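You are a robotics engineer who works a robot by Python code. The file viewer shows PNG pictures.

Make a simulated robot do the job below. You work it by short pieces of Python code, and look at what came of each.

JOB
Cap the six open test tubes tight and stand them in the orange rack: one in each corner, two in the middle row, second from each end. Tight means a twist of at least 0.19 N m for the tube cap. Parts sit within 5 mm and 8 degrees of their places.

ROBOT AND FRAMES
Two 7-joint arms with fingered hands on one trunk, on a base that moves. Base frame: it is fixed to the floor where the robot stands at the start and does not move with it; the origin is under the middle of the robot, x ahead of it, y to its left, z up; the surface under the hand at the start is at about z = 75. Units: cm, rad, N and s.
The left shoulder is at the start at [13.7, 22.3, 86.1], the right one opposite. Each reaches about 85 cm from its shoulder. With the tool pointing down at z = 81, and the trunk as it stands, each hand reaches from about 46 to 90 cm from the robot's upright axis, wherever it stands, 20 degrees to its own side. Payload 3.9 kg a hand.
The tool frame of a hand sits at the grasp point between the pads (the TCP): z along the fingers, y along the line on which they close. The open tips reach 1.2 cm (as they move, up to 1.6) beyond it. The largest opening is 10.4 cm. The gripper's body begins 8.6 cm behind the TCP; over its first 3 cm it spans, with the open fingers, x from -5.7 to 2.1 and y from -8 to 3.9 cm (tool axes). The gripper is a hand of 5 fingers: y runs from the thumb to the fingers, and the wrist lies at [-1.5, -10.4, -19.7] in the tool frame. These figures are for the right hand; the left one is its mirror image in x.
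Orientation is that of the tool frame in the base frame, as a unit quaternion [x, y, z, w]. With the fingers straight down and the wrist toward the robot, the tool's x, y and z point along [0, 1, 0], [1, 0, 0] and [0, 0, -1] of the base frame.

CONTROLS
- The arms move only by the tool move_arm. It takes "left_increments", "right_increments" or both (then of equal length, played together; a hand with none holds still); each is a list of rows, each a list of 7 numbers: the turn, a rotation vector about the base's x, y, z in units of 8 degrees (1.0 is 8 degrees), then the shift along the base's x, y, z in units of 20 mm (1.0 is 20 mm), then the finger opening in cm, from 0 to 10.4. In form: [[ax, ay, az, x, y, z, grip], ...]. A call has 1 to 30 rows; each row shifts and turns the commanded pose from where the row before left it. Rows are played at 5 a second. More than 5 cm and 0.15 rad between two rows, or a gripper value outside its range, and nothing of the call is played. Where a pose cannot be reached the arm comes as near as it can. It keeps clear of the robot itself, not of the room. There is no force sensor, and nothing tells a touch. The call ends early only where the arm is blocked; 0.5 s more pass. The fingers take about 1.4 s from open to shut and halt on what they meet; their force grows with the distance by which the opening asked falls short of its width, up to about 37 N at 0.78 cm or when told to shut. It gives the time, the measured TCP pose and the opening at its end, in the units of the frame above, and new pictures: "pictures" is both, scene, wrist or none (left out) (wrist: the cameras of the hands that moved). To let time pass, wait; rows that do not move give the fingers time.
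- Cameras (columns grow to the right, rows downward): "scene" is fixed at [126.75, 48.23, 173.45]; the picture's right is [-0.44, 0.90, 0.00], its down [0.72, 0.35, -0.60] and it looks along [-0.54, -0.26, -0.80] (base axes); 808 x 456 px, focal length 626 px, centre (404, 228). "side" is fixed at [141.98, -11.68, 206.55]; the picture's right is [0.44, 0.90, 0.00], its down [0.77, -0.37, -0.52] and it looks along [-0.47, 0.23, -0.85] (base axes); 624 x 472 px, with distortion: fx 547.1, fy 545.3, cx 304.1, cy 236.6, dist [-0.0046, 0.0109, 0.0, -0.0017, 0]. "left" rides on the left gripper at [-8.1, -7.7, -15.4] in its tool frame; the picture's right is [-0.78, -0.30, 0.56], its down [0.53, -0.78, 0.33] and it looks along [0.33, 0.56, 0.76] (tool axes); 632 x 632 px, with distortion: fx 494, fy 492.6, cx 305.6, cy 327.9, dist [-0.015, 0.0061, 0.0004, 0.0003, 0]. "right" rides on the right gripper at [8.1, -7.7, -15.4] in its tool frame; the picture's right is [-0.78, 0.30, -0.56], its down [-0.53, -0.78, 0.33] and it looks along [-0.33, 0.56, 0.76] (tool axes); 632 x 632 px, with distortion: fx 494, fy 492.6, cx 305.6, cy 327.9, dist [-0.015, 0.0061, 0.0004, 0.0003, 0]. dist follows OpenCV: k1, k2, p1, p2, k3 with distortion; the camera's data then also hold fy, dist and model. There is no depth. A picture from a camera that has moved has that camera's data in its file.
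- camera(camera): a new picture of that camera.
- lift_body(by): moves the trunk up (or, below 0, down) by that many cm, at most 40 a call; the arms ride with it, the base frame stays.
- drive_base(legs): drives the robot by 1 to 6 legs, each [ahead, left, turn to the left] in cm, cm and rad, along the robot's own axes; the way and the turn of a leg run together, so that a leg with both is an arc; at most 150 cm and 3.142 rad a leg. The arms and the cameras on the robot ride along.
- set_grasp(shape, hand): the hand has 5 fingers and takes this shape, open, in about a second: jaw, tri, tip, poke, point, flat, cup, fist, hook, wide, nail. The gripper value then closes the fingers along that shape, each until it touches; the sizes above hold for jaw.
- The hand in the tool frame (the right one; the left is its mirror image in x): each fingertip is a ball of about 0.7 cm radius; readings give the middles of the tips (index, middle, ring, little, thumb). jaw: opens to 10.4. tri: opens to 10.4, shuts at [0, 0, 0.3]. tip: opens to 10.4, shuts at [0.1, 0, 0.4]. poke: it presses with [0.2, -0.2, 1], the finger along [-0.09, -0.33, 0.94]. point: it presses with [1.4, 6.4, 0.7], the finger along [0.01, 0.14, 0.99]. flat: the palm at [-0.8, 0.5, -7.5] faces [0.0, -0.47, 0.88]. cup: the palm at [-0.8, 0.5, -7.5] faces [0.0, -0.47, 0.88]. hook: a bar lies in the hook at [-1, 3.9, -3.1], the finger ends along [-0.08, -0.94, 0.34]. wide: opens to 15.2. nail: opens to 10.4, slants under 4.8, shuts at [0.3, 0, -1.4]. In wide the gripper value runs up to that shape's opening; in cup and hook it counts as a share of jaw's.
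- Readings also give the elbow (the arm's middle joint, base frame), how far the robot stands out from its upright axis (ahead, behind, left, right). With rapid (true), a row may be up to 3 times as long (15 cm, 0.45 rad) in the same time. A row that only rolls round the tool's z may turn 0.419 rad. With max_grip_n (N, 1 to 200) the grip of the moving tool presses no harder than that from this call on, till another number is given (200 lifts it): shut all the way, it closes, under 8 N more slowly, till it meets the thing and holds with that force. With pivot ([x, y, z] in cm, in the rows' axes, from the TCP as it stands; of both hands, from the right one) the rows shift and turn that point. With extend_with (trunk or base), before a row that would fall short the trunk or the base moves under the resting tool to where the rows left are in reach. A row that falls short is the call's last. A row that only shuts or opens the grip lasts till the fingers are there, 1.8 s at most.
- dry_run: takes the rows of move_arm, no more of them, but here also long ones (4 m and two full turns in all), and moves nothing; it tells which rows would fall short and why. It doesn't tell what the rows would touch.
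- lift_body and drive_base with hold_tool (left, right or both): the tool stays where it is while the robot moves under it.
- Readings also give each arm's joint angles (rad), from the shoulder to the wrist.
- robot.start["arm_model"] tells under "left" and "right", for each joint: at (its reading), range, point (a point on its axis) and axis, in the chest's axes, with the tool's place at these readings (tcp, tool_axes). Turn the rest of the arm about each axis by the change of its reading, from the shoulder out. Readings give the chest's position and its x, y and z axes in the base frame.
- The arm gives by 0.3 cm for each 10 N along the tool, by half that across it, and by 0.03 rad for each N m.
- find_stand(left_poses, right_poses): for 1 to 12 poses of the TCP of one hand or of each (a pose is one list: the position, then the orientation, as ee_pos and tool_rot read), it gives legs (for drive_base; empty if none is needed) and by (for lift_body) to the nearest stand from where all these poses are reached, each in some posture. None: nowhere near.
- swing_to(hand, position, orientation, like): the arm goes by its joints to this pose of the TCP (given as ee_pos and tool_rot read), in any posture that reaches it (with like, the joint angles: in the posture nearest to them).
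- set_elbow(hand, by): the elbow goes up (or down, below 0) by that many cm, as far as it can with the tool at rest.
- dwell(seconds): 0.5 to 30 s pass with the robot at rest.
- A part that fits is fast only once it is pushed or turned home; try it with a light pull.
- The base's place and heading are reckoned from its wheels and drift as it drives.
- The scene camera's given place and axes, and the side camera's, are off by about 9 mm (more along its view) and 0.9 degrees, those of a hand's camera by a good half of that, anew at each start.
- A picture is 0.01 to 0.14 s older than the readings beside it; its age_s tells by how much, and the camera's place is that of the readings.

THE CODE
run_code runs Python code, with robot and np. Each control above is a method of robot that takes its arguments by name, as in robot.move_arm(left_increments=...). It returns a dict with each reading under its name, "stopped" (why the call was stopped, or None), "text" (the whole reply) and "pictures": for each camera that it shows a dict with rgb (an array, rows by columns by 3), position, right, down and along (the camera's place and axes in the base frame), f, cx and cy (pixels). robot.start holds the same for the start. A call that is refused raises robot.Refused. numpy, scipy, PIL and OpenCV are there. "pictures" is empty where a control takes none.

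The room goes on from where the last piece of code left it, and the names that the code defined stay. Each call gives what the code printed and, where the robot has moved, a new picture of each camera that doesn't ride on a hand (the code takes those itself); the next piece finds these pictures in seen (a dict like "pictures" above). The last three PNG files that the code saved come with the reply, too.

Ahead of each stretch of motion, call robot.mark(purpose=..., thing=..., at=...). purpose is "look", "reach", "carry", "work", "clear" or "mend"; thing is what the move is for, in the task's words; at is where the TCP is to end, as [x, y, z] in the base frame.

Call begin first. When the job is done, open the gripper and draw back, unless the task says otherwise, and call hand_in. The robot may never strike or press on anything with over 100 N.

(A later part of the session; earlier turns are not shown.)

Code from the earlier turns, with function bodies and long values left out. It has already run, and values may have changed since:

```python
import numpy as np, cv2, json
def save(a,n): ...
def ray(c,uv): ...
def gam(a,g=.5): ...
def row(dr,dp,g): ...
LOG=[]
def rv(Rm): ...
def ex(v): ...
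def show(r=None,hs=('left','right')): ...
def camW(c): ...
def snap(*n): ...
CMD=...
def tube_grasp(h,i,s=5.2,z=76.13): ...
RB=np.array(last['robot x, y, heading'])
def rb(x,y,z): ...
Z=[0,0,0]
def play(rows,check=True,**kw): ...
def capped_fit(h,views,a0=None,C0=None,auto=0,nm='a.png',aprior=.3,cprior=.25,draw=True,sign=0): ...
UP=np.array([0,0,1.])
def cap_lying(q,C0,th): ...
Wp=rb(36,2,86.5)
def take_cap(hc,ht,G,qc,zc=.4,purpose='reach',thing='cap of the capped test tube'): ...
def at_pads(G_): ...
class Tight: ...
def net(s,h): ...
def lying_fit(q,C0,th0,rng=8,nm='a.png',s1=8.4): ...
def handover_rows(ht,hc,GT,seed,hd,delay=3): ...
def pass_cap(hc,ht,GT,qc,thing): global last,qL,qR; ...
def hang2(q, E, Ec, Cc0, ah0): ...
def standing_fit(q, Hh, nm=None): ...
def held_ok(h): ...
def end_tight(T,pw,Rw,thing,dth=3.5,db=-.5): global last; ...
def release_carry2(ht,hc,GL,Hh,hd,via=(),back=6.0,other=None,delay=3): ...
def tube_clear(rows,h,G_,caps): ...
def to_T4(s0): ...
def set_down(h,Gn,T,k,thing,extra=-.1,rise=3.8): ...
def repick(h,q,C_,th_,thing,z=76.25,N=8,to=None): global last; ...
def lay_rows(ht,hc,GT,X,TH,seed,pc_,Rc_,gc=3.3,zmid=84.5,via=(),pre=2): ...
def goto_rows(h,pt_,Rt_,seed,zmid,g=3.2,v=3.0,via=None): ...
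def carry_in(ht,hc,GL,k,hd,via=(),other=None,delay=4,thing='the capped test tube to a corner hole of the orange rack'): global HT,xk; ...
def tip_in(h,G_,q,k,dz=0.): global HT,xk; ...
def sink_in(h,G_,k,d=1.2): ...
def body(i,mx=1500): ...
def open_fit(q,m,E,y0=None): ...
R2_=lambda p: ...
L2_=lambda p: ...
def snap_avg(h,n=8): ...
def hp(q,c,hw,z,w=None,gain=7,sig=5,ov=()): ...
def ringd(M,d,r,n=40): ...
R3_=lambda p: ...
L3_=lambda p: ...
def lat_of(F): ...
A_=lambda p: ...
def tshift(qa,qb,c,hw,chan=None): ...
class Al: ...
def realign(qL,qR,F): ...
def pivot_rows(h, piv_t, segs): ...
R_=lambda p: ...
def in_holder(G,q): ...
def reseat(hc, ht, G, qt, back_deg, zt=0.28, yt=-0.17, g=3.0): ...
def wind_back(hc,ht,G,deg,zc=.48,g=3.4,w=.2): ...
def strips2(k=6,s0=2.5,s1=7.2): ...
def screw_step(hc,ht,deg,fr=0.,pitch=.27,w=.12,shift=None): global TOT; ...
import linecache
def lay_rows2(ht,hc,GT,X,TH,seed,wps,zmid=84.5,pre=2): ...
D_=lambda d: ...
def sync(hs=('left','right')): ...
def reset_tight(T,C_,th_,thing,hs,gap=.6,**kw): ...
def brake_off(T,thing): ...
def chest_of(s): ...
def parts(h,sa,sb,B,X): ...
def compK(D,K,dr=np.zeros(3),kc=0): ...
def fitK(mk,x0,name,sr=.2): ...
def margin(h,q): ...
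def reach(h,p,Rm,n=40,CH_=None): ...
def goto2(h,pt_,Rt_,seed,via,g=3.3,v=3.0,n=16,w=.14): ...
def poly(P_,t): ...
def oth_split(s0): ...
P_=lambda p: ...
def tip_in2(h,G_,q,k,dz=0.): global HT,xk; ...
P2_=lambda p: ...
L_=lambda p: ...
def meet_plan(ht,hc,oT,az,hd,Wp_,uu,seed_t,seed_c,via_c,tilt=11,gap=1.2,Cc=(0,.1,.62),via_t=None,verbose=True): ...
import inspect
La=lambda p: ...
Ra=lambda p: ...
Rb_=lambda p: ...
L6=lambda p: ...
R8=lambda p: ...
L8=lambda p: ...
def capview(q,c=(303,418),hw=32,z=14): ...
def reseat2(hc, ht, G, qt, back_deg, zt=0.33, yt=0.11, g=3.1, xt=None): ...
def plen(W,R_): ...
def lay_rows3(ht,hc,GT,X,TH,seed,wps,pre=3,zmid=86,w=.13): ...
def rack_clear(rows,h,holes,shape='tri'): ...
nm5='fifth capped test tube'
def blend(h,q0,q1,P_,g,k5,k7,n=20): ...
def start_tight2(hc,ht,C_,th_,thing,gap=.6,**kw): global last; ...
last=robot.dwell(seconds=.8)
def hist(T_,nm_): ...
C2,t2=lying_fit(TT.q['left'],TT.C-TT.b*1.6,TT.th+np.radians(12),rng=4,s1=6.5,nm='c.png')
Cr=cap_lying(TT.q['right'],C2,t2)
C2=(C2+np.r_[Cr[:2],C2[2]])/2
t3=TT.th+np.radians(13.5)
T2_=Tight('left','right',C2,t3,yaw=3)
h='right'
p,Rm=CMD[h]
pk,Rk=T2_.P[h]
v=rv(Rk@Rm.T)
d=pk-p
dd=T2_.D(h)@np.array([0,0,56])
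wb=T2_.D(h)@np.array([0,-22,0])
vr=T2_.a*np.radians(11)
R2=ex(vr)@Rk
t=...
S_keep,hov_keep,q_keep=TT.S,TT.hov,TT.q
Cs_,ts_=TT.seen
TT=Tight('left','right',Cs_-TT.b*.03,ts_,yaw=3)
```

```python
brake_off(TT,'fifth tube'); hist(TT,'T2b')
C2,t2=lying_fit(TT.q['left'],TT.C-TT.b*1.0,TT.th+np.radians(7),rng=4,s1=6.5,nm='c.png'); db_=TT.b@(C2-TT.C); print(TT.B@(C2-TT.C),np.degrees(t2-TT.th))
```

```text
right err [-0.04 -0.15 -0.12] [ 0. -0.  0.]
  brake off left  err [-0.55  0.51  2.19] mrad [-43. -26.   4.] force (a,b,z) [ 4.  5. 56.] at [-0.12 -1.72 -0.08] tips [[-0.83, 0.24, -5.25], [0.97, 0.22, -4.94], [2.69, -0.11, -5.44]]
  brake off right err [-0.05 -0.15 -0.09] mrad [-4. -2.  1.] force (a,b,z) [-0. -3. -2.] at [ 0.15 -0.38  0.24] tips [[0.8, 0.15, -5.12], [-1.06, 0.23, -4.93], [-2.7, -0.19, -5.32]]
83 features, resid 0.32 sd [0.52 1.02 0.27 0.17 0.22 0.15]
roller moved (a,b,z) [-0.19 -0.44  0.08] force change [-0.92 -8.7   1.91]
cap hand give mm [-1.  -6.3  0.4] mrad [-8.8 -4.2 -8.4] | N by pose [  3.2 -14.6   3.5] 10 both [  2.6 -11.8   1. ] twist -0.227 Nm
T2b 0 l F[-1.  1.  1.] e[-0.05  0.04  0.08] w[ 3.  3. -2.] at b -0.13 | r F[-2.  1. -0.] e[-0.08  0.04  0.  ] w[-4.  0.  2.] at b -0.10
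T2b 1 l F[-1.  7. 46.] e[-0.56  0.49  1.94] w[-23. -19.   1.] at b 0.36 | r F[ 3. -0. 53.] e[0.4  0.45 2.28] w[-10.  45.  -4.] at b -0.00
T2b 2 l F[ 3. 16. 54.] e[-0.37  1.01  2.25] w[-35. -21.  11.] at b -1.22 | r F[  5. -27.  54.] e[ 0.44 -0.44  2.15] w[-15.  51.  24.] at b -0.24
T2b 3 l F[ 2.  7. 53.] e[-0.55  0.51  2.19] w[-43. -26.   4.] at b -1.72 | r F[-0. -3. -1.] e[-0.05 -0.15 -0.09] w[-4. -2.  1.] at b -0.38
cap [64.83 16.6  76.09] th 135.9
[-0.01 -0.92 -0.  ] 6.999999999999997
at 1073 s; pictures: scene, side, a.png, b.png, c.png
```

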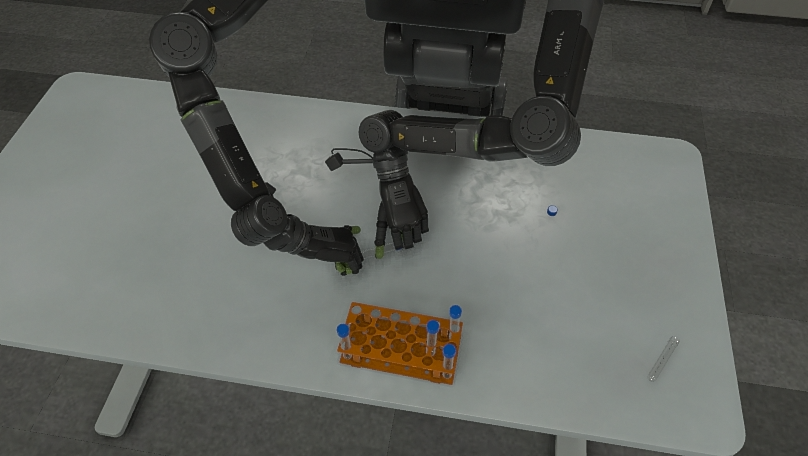

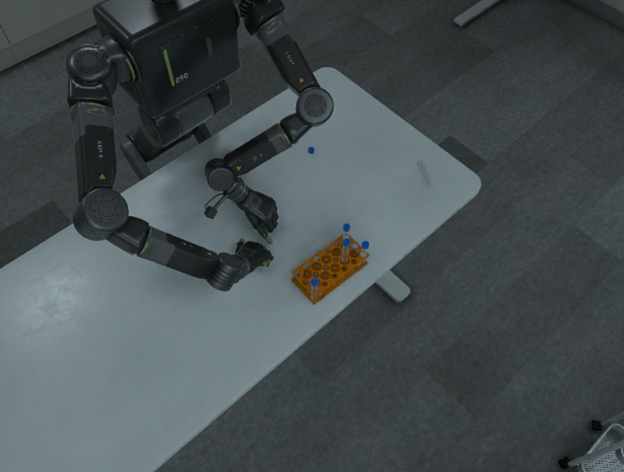

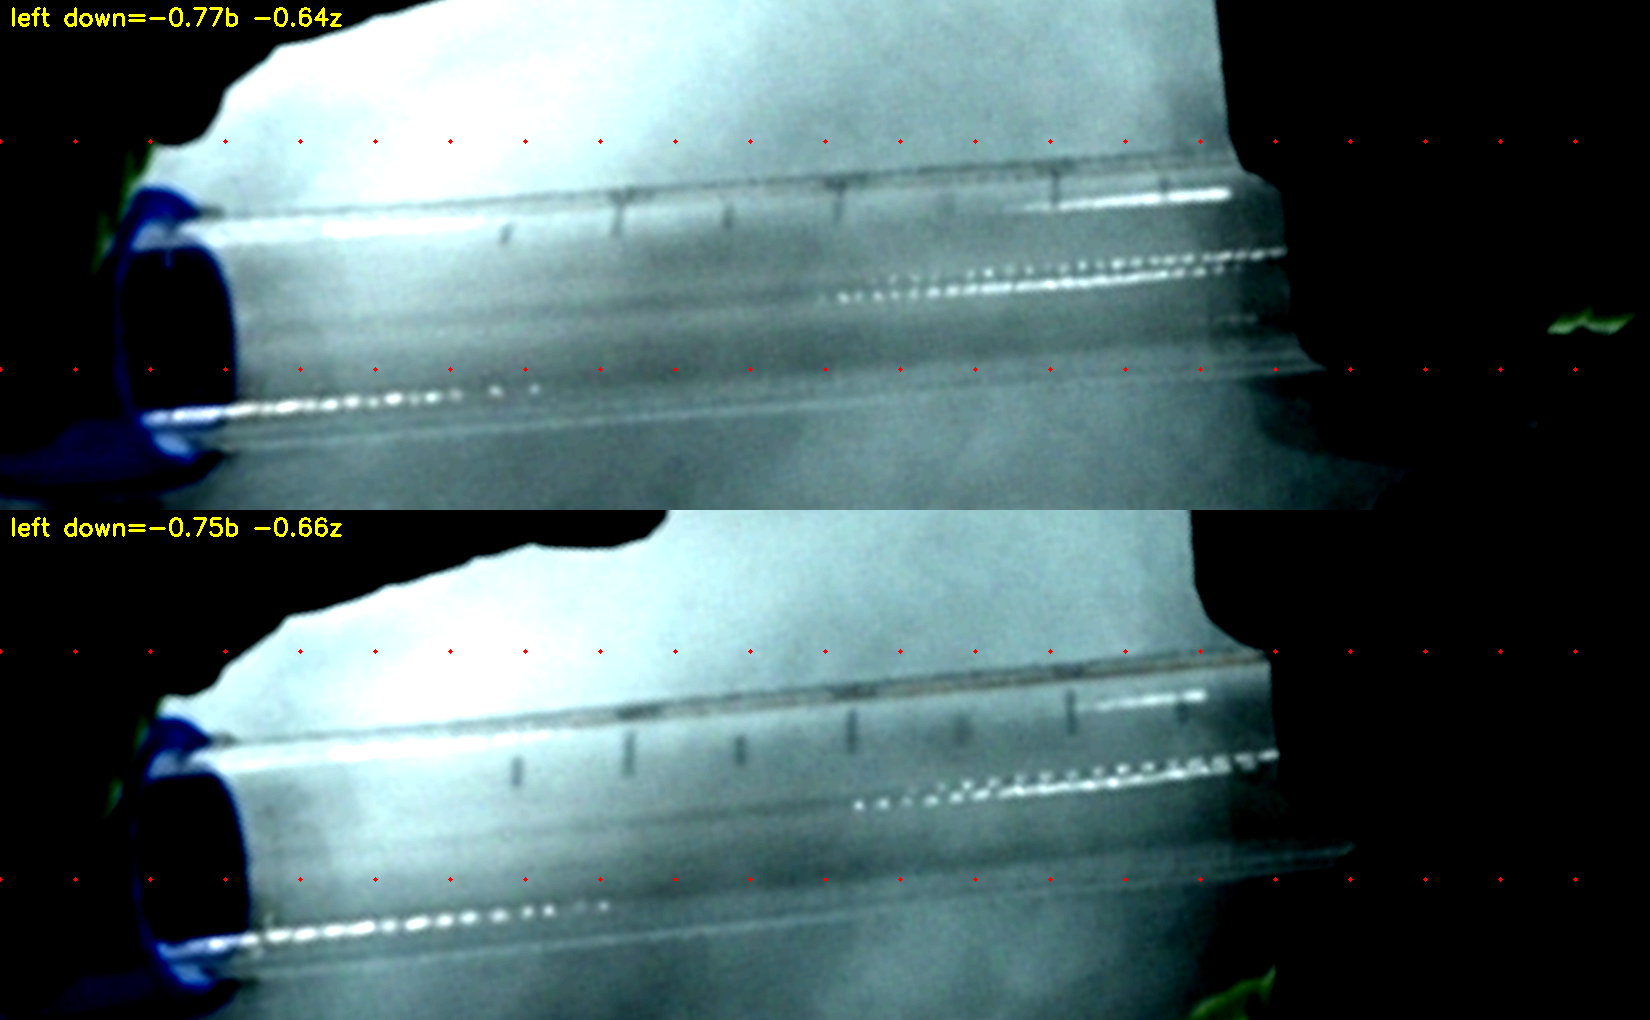

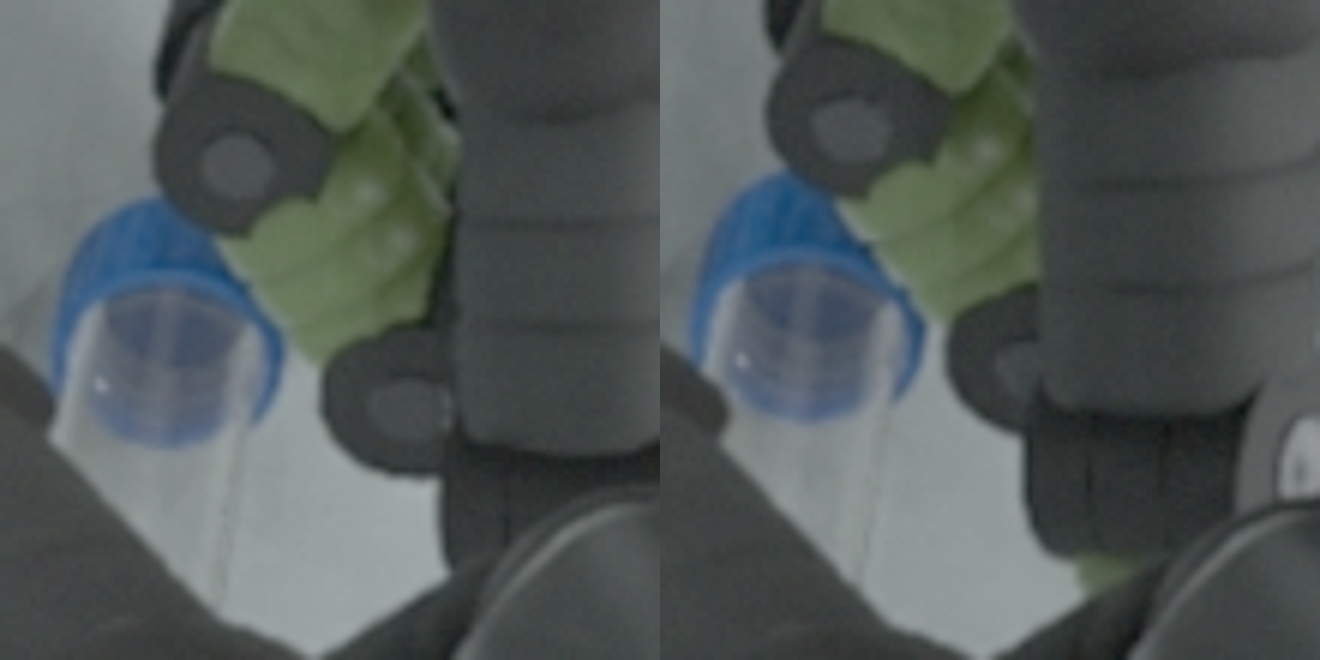

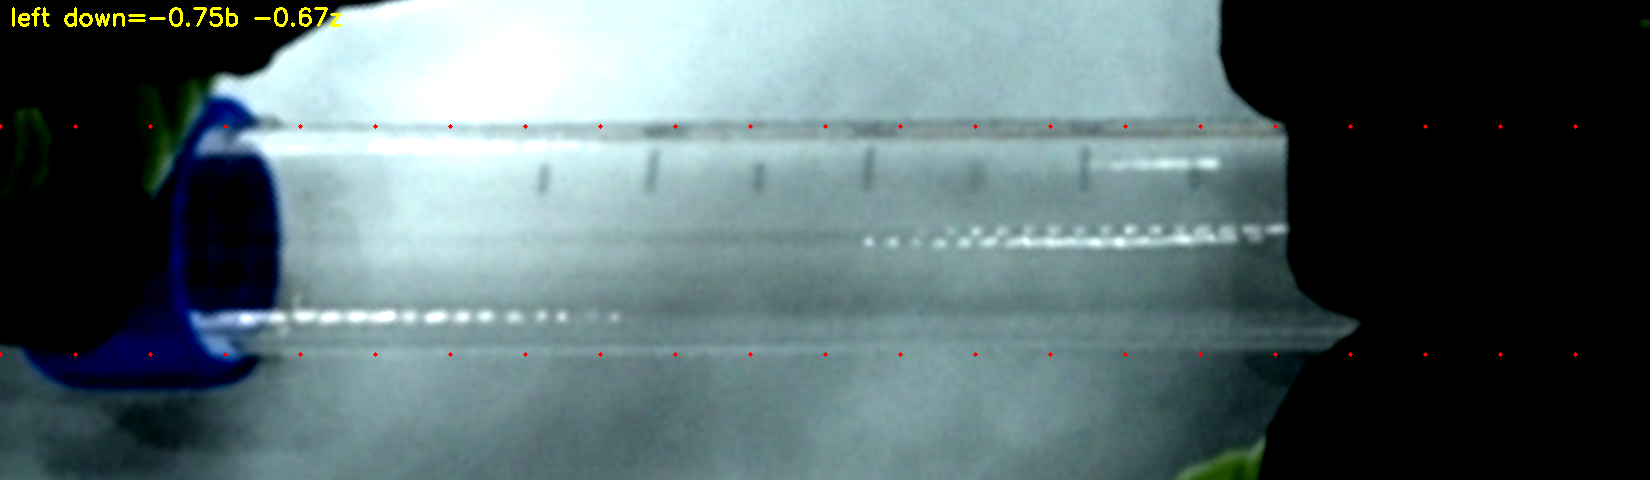

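```python
TT.C=TT.C+TT.a*(TT.a@(C2-TT.C)-.15)
q,CT,thT=end_tight(TT,rb(36,15,92),D_(-20),nm5,dth=np.degrees(t2-TT.th),db=db_+.1); print(CT,np.degrees(thT)); show()
```

```text
14 10 every row is in reach [ 2.8  2.7  2.6  2.5  2.4  2.4  2.4  3.3  4.8  6.2  7.6  9.3 11.1 12.9 14.2 14.7 14.1 13.6 13.3 13.1]
[ 1.66  0.42 -2.48  2.02  0.22 -0.76  1.92  1.  ] [ 1.66  0.95 -2.05  2.38  0.62 -1.04  1.39  1.  ]
   right err [-0.03  0.06  0.04] [-0.   -0.    0.01]
   left err [-0.04 -0.07  0.13] [0. 0. 0.]
cap [64.85 16.6  76.09] th 134.5
[64.85 16.6  76.09] 134.48231111437525
t 1080.1 stopped None chest [27.11, 9.8, 121.27]
left [60.48 33.82 92.12] x [0.09 1.   0.  ] z [-0.  0. -1.] hd -5.1 w 9.5 
   q [1.667, 0.939, -2.058, 2.389, 0.609, -1.054, 1.415] elb [38.44, 62.61, 122.22] 
   tips [[-0.81, 5.57, 0.45], [0.92, 5.13, 0.4], [2.48, -0.72, -5.43], [3.77, -0.81, -6.1], [-0.55, -5.57, 0.36]]
right [68.49 13.23 79.48] x [-0.72  0.69 -0.  ] z [ 0. -0. -1.] hd 46.2 w 9.78 
   q [1.564, 0.511, -2.354, 2.023, 0.257, -0.796, 1.742] elb [68.86, -17.33, 118.83] 
   tips [[0.91, 5.92, 0.29], [-0.91, 5.91, 0.41], [-2.48, -0.63, -5.52], [-3.71, -0.81, -6.13], [0.0, -6.01, 0.24]]
at 1081 s; pictures: scene, side, b.png
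```

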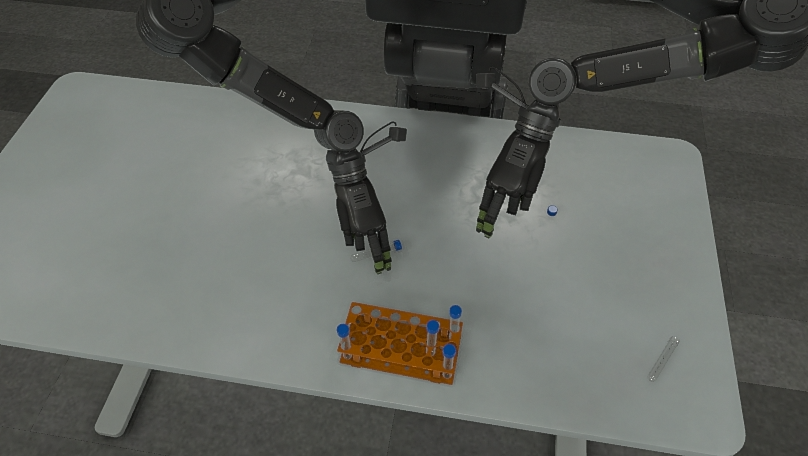

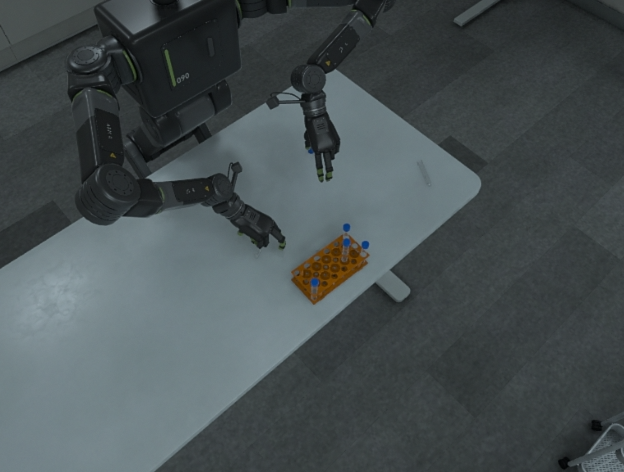

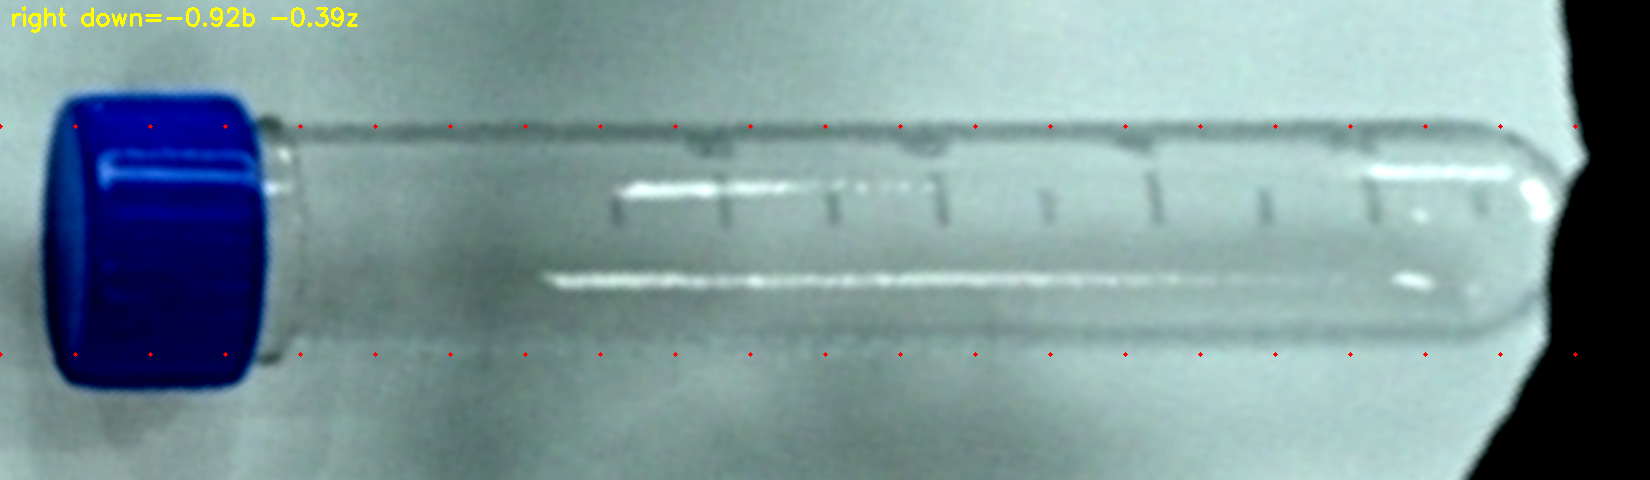

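```python
GT=repick('right',q,CT,thT+np.radians(.4),nm5); ok=held_ok('right')
if ok: rows=handover_rows('right','left',GT,[.2,.7,-1.1,1.84,.95,.35,1.1],-20)
```

```text
right err [0.05 0.17 0.  ] [-0.   -0.    0.01]
   right err [0.05 0.17 0.04] [-0.   -0.    0.01]
   right err [-0.01  0.02  0.  ] [-0.   -0.    0.01]
   right w 1.12 I [0.89, 1.29, 0.36] M [-0.74, 1.09, 0.38] T [0.13, -1.42, 0.31]
cap in hand [ 5.12  0.18 -0.12] axis in hand [-1.   -0.07  0.06] sd [0.04 0.09 0.18 0.01 0.01] 
  C [64.96 16.85 78.96] a [-0.66  0.75  0.06] (86.8 deg off vertical) bottom [71.14  9.79 78.43] off [-0.08] cost 7.9/90
[ 0.   -0.18  0.18]
pad gap 2.61
[ 0.07  0.58 -0.91  1.82  1.02  0.22  0.87] True
16 9 every row is in reach [14.2 14.  13.8 14.1 14.7 14.  13.3 12.6 11.9 10.7  9.   7.5  6.2  4.8  3.2  2.2  2.1  2.2] 77.64837898242953
[ 1.68  0.48 -1.9   2.28  0.78 -1.28  1.64  1.  ]
at 1086 s; pictures: scene, side, a.png
```

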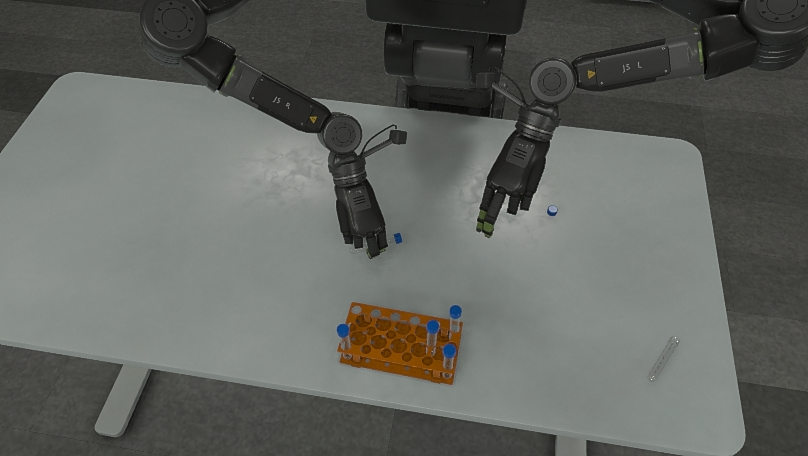

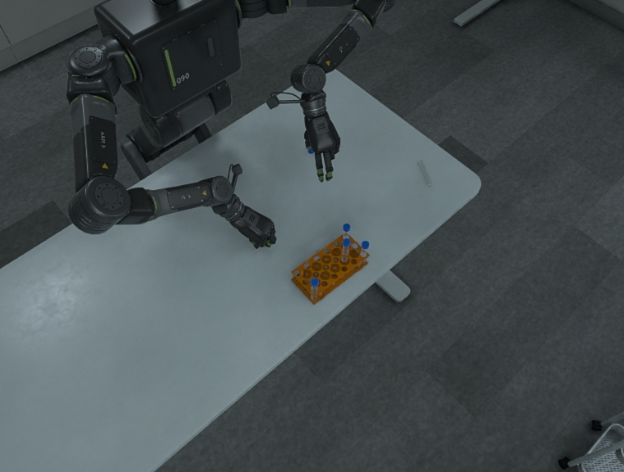

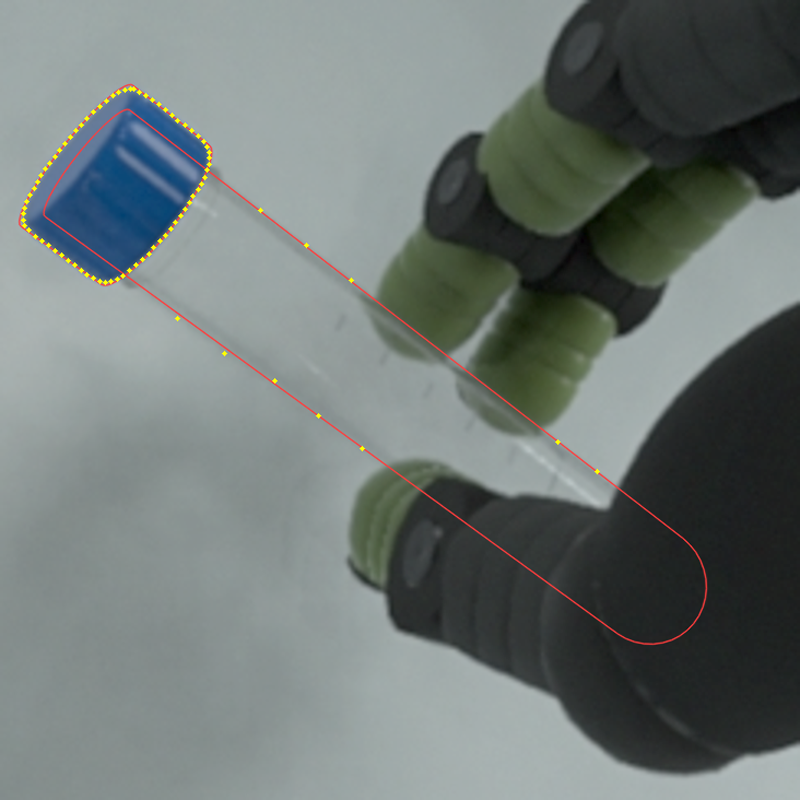

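```python
robot.mark(purpose='carry',thing=nm5+' (upright, to the other hand)',at=[float(v) for v in Wp])
play(rows); held_ok('right'); qt,qc=snap('right','left')
GT=capped_fit('right',[(qt,None),(qc,None)],a0=GT['ah'],C0=GT['Cc'],cprior=.25,aprior=.04,auto=2); print(at_pads(GT))
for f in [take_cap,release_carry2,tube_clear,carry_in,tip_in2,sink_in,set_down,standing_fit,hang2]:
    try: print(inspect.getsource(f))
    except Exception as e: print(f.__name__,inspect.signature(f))
for i in range(592,603):
    print('--',i); print(body(i,900))
```

```text
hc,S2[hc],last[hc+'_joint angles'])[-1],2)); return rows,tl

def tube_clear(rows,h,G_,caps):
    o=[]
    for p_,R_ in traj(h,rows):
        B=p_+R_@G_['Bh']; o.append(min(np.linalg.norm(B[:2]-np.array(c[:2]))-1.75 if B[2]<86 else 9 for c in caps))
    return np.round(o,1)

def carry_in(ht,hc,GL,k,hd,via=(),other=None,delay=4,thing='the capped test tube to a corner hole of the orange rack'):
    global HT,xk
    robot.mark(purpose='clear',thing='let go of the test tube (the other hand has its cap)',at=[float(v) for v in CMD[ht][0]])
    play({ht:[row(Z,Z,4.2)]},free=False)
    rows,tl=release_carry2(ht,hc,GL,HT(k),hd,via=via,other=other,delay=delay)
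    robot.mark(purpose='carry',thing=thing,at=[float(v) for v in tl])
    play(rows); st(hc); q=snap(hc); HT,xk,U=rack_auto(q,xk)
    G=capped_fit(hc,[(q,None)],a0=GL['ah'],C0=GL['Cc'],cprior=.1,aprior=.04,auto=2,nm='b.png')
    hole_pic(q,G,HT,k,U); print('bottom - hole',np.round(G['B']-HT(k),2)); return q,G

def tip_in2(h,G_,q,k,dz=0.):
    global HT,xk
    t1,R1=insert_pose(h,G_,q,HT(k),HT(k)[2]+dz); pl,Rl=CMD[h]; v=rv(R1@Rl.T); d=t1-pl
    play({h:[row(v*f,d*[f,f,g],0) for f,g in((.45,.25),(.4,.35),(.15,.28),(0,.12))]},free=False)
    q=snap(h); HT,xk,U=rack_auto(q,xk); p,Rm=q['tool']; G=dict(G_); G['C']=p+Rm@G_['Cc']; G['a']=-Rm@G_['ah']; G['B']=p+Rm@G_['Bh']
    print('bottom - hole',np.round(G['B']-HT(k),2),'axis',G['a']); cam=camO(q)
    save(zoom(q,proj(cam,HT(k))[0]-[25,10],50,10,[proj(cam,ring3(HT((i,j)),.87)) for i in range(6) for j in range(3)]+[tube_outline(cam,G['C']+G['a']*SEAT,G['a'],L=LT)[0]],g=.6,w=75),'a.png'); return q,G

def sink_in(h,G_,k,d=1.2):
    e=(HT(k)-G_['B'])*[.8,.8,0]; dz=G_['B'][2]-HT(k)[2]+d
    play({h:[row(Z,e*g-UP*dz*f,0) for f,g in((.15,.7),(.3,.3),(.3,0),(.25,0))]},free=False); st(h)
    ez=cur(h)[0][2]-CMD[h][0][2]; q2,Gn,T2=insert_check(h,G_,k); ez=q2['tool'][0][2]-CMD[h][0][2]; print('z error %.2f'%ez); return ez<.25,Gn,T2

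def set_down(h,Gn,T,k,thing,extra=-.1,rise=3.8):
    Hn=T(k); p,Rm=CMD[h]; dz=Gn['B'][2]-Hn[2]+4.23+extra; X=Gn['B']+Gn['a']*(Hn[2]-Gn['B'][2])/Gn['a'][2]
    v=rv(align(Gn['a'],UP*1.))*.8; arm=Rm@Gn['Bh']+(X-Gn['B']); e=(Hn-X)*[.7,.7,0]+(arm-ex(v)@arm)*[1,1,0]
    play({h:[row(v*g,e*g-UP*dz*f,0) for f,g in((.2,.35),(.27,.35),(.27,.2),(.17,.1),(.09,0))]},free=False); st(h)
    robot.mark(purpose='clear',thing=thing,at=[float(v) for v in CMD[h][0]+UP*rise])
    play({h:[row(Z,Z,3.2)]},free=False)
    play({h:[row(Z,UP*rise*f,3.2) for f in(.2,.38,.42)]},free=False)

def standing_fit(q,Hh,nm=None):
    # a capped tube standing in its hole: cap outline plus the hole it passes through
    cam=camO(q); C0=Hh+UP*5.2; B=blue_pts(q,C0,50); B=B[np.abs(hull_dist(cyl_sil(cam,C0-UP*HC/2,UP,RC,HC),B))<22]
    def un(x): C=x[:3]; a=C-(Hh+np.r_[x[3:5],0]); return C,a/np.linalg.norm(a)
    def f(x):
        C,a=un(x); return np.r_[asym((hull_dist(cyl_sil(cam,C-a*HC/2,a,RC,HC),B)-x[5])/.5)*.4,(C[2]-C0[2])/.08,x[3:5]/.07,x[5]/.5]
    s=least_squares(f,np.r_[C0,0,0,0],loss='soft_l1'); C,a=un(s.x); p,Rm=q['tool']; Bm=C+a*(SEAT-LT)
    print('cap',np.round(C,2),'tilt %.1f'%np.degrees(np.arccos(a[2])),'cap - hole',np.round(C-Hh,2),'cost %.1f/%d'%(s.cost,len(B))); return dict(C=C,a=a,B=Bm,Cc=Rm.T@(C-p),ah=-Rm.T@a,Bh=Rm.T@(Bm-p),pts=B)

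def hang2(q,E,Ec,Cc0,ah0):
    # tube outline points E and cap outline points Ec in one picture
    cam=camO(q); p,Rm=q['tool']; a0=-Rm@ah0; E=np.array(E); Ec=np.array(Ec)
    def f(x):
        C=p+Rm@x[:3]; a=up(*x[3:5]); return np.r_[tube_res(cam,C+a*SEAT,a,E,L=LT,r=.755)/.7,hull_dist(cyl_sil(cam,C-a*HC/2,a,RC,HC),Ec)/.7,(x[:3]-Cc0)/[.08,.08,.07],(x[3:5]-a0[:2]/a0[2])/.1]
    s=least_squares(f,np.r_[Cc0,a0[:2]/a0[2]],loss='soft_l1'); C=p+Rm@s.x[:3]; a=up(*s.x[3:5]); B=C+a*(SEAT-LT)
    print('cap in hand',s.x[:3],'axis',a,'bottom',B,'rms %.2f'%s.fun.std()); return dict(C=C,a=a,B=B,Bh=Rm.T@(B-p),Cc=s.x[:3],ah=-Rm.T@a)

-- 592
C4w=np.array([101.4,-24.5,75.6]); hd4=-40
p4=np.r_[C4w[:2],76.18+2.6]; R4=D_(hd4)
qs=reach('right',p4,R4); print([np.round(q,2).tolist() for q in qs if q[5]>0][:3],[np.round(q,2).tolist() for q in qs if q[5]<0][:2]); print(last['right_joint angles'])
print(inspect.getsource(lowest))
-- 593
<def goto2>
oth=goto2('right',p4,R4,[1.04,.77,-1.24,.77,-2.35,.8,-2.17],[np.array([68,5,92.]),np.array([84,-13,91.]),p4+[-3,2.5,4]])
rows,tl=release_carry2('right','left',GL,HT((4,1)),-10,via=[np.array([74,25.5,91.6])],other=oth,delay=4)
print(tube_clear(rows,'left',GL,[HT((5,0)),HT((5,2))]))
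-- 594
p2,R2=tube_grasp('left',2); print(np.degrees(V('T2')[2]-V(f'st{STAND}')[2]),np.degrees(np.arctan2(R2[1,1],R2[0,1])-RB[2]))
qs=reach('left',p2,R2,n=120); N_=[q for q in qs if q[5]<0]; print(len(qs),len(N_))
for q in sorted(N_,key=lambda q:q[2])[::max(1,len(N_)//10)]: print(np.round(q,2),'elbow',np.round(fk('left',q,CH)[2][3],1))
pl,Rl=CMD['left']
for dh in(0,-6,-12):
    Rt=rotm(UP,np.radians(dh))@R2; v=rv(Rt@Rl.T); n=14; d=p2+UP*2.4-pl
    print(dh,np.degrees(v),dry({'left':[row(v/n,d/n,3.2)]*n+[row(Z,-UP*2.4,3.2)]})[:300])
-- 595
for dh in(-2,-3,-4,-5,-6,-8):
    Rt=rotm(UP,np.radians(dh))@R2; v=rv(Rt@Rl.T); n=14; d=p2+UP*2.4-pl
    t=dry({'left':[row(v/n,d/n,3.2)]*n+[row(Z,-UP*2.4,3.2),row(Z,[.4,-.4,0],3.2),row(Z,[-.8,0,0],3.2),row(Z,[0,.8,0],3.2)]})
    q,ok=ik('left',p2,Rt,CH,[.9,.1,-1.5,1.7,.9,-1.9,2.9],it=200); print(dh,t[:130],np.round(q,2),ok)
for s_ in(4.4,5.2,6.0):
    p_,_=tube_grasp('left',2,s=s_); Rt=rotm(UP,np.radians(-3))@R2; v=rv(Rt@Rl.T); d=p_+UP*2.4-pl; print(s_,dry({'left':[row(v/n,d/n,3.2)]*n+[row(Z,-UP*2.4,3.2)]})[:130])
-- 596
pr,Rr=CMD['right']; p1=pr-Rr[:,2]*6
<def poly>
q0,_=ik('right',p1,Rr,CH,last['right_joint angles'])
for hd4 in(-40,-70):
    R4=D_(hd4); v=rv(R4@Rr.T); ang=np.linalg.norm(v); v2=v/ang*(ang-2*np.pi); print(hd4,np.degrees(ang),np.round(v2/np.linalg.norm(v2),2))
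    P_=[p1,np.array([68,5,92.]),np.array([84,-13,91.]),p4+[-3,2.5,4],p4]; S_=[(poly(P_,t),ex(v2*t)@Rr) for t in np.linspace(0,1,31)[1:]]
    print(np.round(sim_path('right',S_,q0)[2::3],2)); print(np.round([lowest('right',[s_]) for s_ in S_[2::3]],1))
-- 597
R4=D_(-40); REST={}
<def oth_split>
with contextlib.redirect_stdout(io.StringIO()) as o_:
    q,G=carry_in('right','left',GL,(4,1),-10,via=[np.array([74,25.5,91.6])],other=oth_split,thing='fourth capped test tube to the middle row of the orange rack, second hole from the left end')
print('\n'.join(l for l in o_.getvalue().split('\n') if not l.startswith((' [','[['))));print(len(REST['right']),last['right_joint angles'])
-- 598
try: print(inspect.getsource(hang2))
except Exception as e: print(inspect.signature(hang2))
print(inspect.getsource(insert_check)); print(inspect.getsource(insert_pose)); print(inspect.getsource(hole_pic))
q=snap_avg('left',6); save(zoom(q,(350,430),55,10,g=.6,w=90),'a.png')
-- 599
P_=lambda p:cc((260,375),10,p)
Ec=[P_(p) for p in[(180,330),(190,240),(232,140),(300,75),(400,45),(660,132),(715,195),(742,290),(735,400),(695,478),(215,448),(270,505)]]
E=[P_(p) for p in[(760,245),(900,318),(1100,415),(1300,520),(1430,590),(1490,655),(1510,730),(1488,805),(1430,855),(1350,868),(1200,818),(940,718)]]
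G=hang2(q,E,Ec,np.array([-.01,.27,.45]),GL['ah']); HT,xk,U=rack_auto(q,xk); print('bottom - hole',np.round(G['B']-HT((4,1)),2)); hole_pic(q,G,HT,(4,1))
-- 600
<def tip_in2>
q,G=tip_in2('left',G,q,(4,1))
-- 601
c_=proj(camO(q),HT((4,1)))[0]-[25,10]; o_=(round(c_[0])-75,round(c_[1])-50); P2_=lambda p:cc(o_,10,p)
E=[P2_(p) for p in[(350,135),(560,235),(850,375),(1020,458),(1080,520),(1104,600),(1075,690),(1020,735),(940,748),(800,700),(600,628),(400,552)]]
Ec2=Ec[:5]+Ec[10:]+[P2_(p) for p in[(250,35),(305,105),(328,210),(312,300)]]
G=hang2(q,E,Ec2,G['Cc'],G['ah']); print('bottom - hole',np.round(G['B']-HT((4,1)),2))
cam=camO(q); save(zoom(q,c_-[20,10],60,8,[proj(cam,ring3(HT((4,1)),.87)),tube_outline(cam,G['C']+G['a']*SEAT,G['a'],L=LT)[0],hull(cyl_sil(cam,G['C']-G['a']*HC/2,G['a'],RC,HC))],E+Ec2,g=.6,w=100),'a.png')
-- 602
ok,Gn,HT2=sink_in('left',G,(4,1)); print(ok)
at 1090 s; pictures: scene, side, a.png
```

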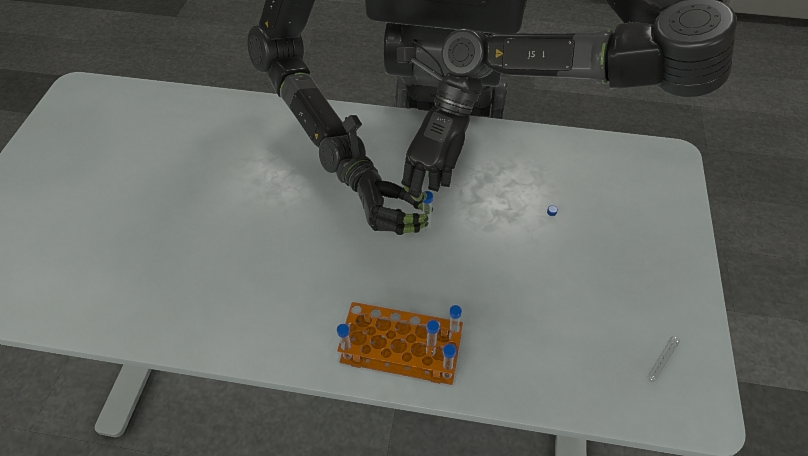

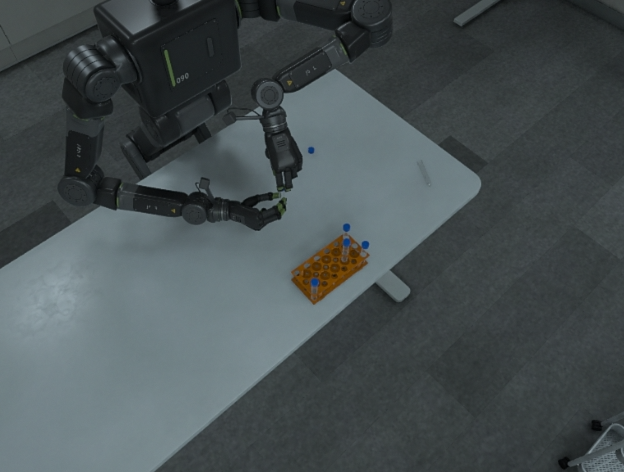

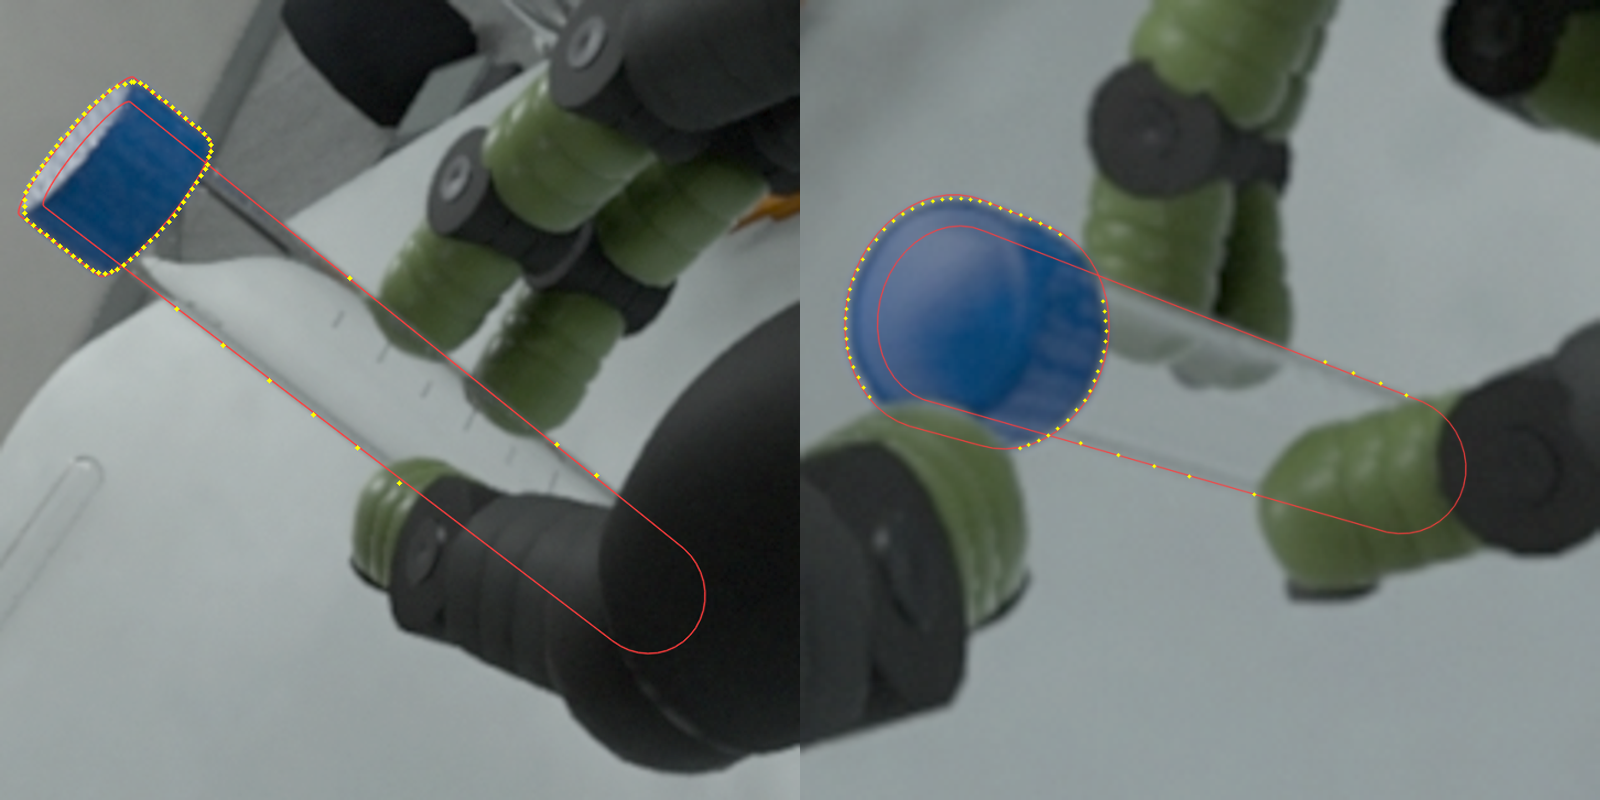

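```python
GL,G2=pass_cap('left','right',GT,qc,'cap of the '+nm5)
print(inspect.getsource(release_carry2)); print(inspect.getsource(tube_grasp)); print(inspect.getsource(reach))
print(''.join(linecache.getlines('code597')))
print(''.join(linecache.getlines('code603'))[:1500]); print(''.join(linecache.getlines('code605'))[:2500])
```

```text
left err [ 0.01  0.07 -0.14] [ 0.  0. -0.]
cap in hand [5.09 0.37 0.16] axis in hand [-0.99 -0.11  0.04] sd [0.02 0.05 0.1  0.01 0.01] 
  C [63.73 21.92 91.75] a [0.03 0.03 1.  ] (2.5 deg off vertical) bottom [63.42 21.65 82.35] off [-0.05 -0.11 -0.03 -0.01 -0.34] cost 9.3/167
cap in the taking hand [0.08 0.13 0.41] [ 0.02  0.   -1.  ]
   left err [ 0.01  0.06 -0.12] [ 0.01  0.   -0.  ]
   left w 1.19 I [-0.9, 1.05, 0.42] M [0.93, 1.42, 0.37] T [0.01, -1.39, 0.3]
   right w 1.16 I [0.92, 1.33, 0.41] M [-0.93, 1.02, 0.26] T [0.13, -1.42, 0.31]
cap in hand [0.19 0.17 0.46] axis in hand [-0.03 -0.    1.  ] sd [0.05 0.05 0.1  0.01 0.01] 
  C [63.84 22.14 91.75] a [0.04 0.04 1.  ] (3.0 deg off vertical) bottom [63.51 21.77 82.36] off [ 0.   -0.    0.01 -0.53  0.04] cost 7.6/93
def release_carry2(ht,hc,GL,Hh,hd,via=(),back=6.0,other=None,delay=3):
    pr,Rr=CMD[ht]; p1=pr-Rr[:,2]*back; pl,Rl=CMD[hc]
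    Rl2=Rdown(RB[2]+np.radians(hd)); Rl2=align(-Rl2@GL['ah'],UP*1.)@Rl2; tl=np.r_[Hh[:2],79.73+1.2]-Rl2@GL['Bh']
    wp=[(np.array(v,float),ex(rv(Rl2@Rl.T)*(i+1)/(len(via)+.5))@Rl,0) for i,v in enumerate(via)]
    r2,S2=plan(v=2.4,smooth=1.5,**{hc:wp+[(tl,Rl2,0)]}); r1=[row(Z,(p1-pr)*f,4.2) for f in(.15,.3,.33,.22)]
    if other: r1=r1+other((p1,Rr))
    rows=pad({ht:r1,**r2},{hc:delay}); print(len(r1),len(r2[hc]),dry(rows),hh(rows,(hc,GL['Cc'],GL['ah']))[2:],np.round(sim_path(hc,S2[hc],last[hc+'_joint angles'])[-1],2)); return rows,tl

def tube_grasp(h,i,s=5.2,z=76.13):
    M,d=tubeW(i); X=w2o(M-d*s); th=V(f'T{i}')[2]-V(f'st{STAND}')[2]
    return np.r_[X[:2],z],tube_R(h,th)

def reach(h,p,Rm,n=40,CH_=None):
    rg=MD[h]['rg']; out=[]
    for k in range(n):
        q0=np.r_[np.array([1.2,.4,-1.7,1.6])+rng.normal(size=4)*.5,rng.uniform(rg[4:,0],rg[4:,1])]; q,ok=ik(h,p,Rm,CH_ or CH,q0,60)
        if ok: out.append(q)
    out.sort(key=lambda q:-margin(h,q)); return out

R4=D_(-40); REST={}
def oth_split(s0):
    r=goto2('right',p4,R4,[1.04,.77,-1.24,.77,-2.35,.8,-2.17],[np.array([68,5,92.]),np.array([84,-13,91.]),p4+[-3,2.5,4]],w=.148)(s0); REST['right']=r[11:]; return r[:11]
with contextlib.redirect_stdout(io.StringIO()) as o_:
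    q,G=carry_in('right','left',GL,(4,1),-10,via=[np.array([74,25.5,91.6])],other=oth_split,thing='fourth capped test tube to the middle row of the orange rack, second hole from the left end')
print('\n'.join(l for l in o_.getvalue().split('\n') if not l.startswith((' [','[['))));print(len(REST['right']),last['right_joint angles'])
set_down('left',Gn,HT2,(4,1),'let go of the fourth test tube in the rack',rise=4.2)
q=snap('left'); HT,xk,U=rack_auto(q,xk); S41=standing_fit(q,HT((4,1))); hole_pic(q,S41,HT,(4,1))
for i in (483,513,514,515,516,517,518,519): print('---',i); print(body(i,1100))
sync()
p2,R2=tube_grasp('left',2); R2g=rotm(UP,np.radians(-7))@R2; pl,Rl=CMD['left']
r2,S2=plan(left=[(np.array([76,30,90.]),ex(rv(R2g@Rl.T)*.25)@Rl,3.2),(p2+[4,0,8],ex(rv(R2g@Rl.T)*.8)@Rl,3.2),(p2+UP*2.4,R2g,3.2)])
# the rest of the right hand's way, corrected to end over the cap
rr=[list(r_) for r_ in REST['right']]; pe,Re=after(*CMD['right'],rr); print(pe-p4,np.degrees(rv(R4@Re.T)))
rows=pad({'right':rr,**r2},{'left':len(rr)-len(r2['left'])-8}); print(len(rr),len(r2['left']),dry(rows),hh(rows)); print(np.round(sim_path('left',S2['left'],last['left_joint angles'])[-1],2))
at 1094 s; pictures: scene, side, a.png
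```

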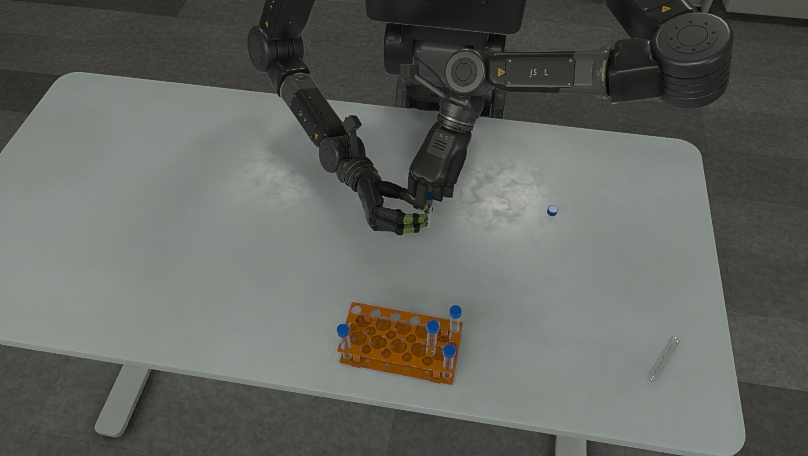

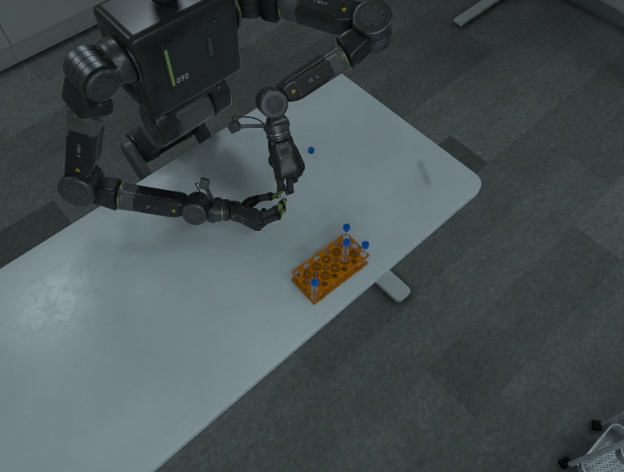

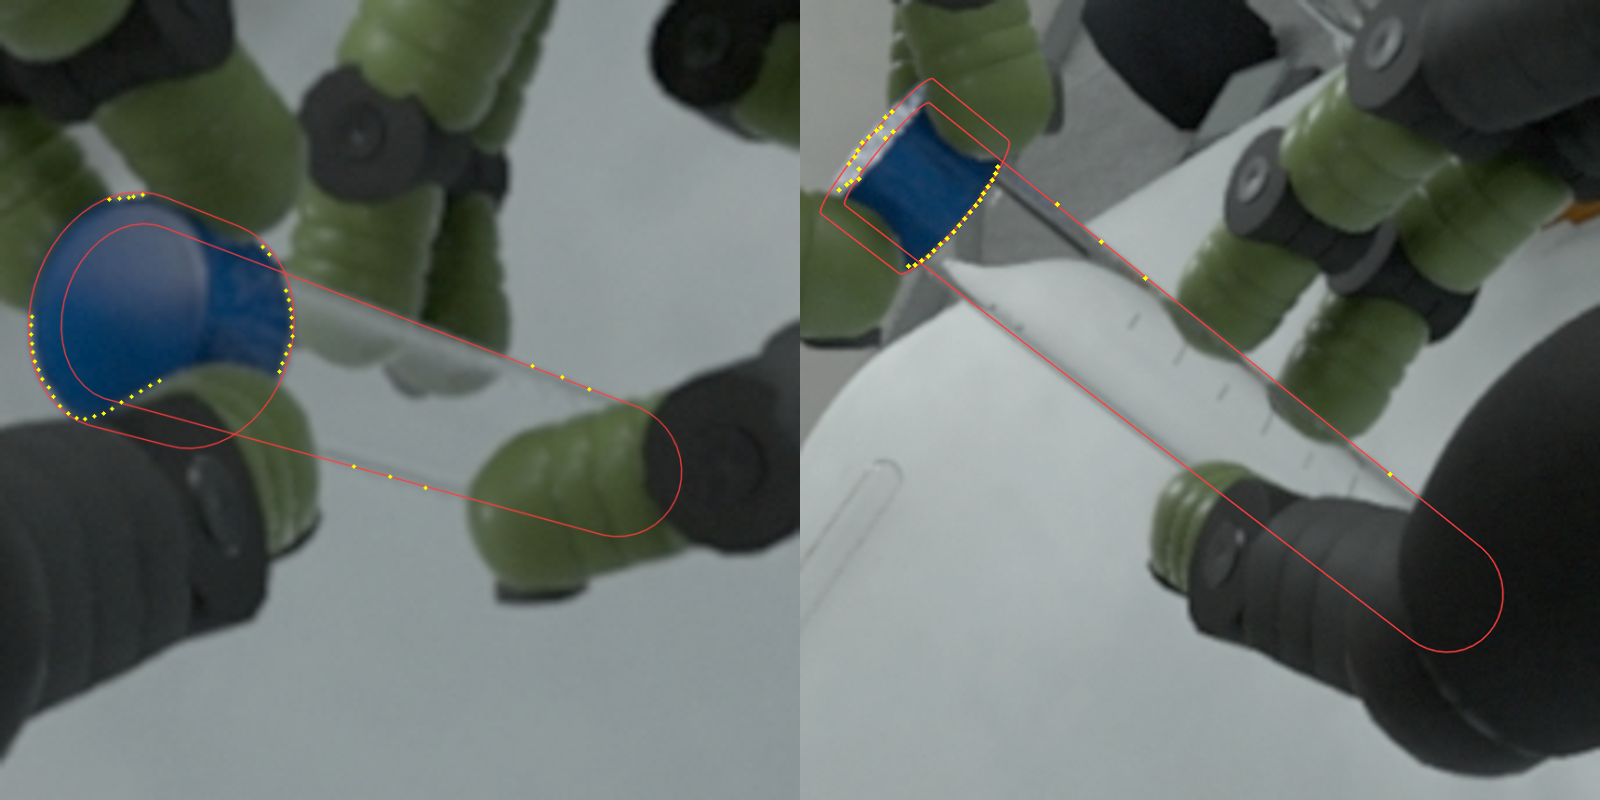

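```python
print(robot.start['stands out'],[ (r['time'],r['stands out']) for r in LOG[:6]], np.min([r['stands out'] for r in LOG],axis=0))
S_=snap('scene','side'); sc,sd=S_
n_=np.array([.963,.269]); l_=np.array([-.269,.963])
def on_z(q,u,z):
    t,d=ray(camW(q),np.array(u,float)); X=t+d*(z-t[2])/d[2]; return X
for u in[(556,436),(586,438),(555,455),(588,455),(120,362),(150,367),(97,428),(122,434)]:
    X=on_z(sc,u,3); print('scene',u,np.round([X[:2]@n_,X[:2]@l_],1))
for u in[(378,278),(392,270),(398,303),(411,294)]:
    X=on_z(sd,u,3); print('side',u,np.round([X[:2]@n_,X[:2]@l_],1))
print('robot',RB[:2]@n_,RB[:2]@l_)
save(cv2.resize(gam(robot.start['pictures']['side']['rgb'],.6),None,fx=2.5,fy=2.5,interpolation=cv2.INTER_CUBIC),'a.png')
save(cv2.resize(gam(robot.start['pictures']['scene']['rgb'],.6),None,fx=2,fy=2,interpolation=cv2.INTER_CUBIC),'b.png')
save(cv2.resize(gam(sd['rgb'],.6),None,fx=2.5,fy=2.5,interpolation=cv2.INTER_CUBIC),'c.png')
```

```text
[66.5, 46.2, 58.7, 41.8] [(10.6, [51.8, 35.3, 61.6, 30.3]), (11.6, [51.8, 35.3, 61.6, 29.6]), (12.4, [51.8, 35.3, 61.6, 29.8]), (13.2, [51.8, 35.3, 61.6, 29.8]), (16.6, [42.5, 35.3, 61.8, 44.7]), (21.3, [42.5, 35.4, 61.0, 44.8])] [32.4 34.8 28.1 27.8]
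scene (556, 436) [71.8 42.2]
scene (586, 438) [70.9 50.2]
scene (555, 455) [76.9 42. ]
scene (588, 455) [75.5 50.7]
scene (120, 362) [ 71.3 -85.1]
scene (150, 367) [ 71.3 -75.7]
scene (97, 428) [ 90.8 -82.7]
scene (122, 434) [ 91.2 -75.2]
side (378, 278) [78.2 44.4]
side (392, 270) [79.5 51.6]
side (398, 303) [91.6 42.3]
side (411, 294) [92.4 49.3]
robot 31.19776 1.8640199999999982
at 1094 s; pictures: a.png, b.png, c.png
```

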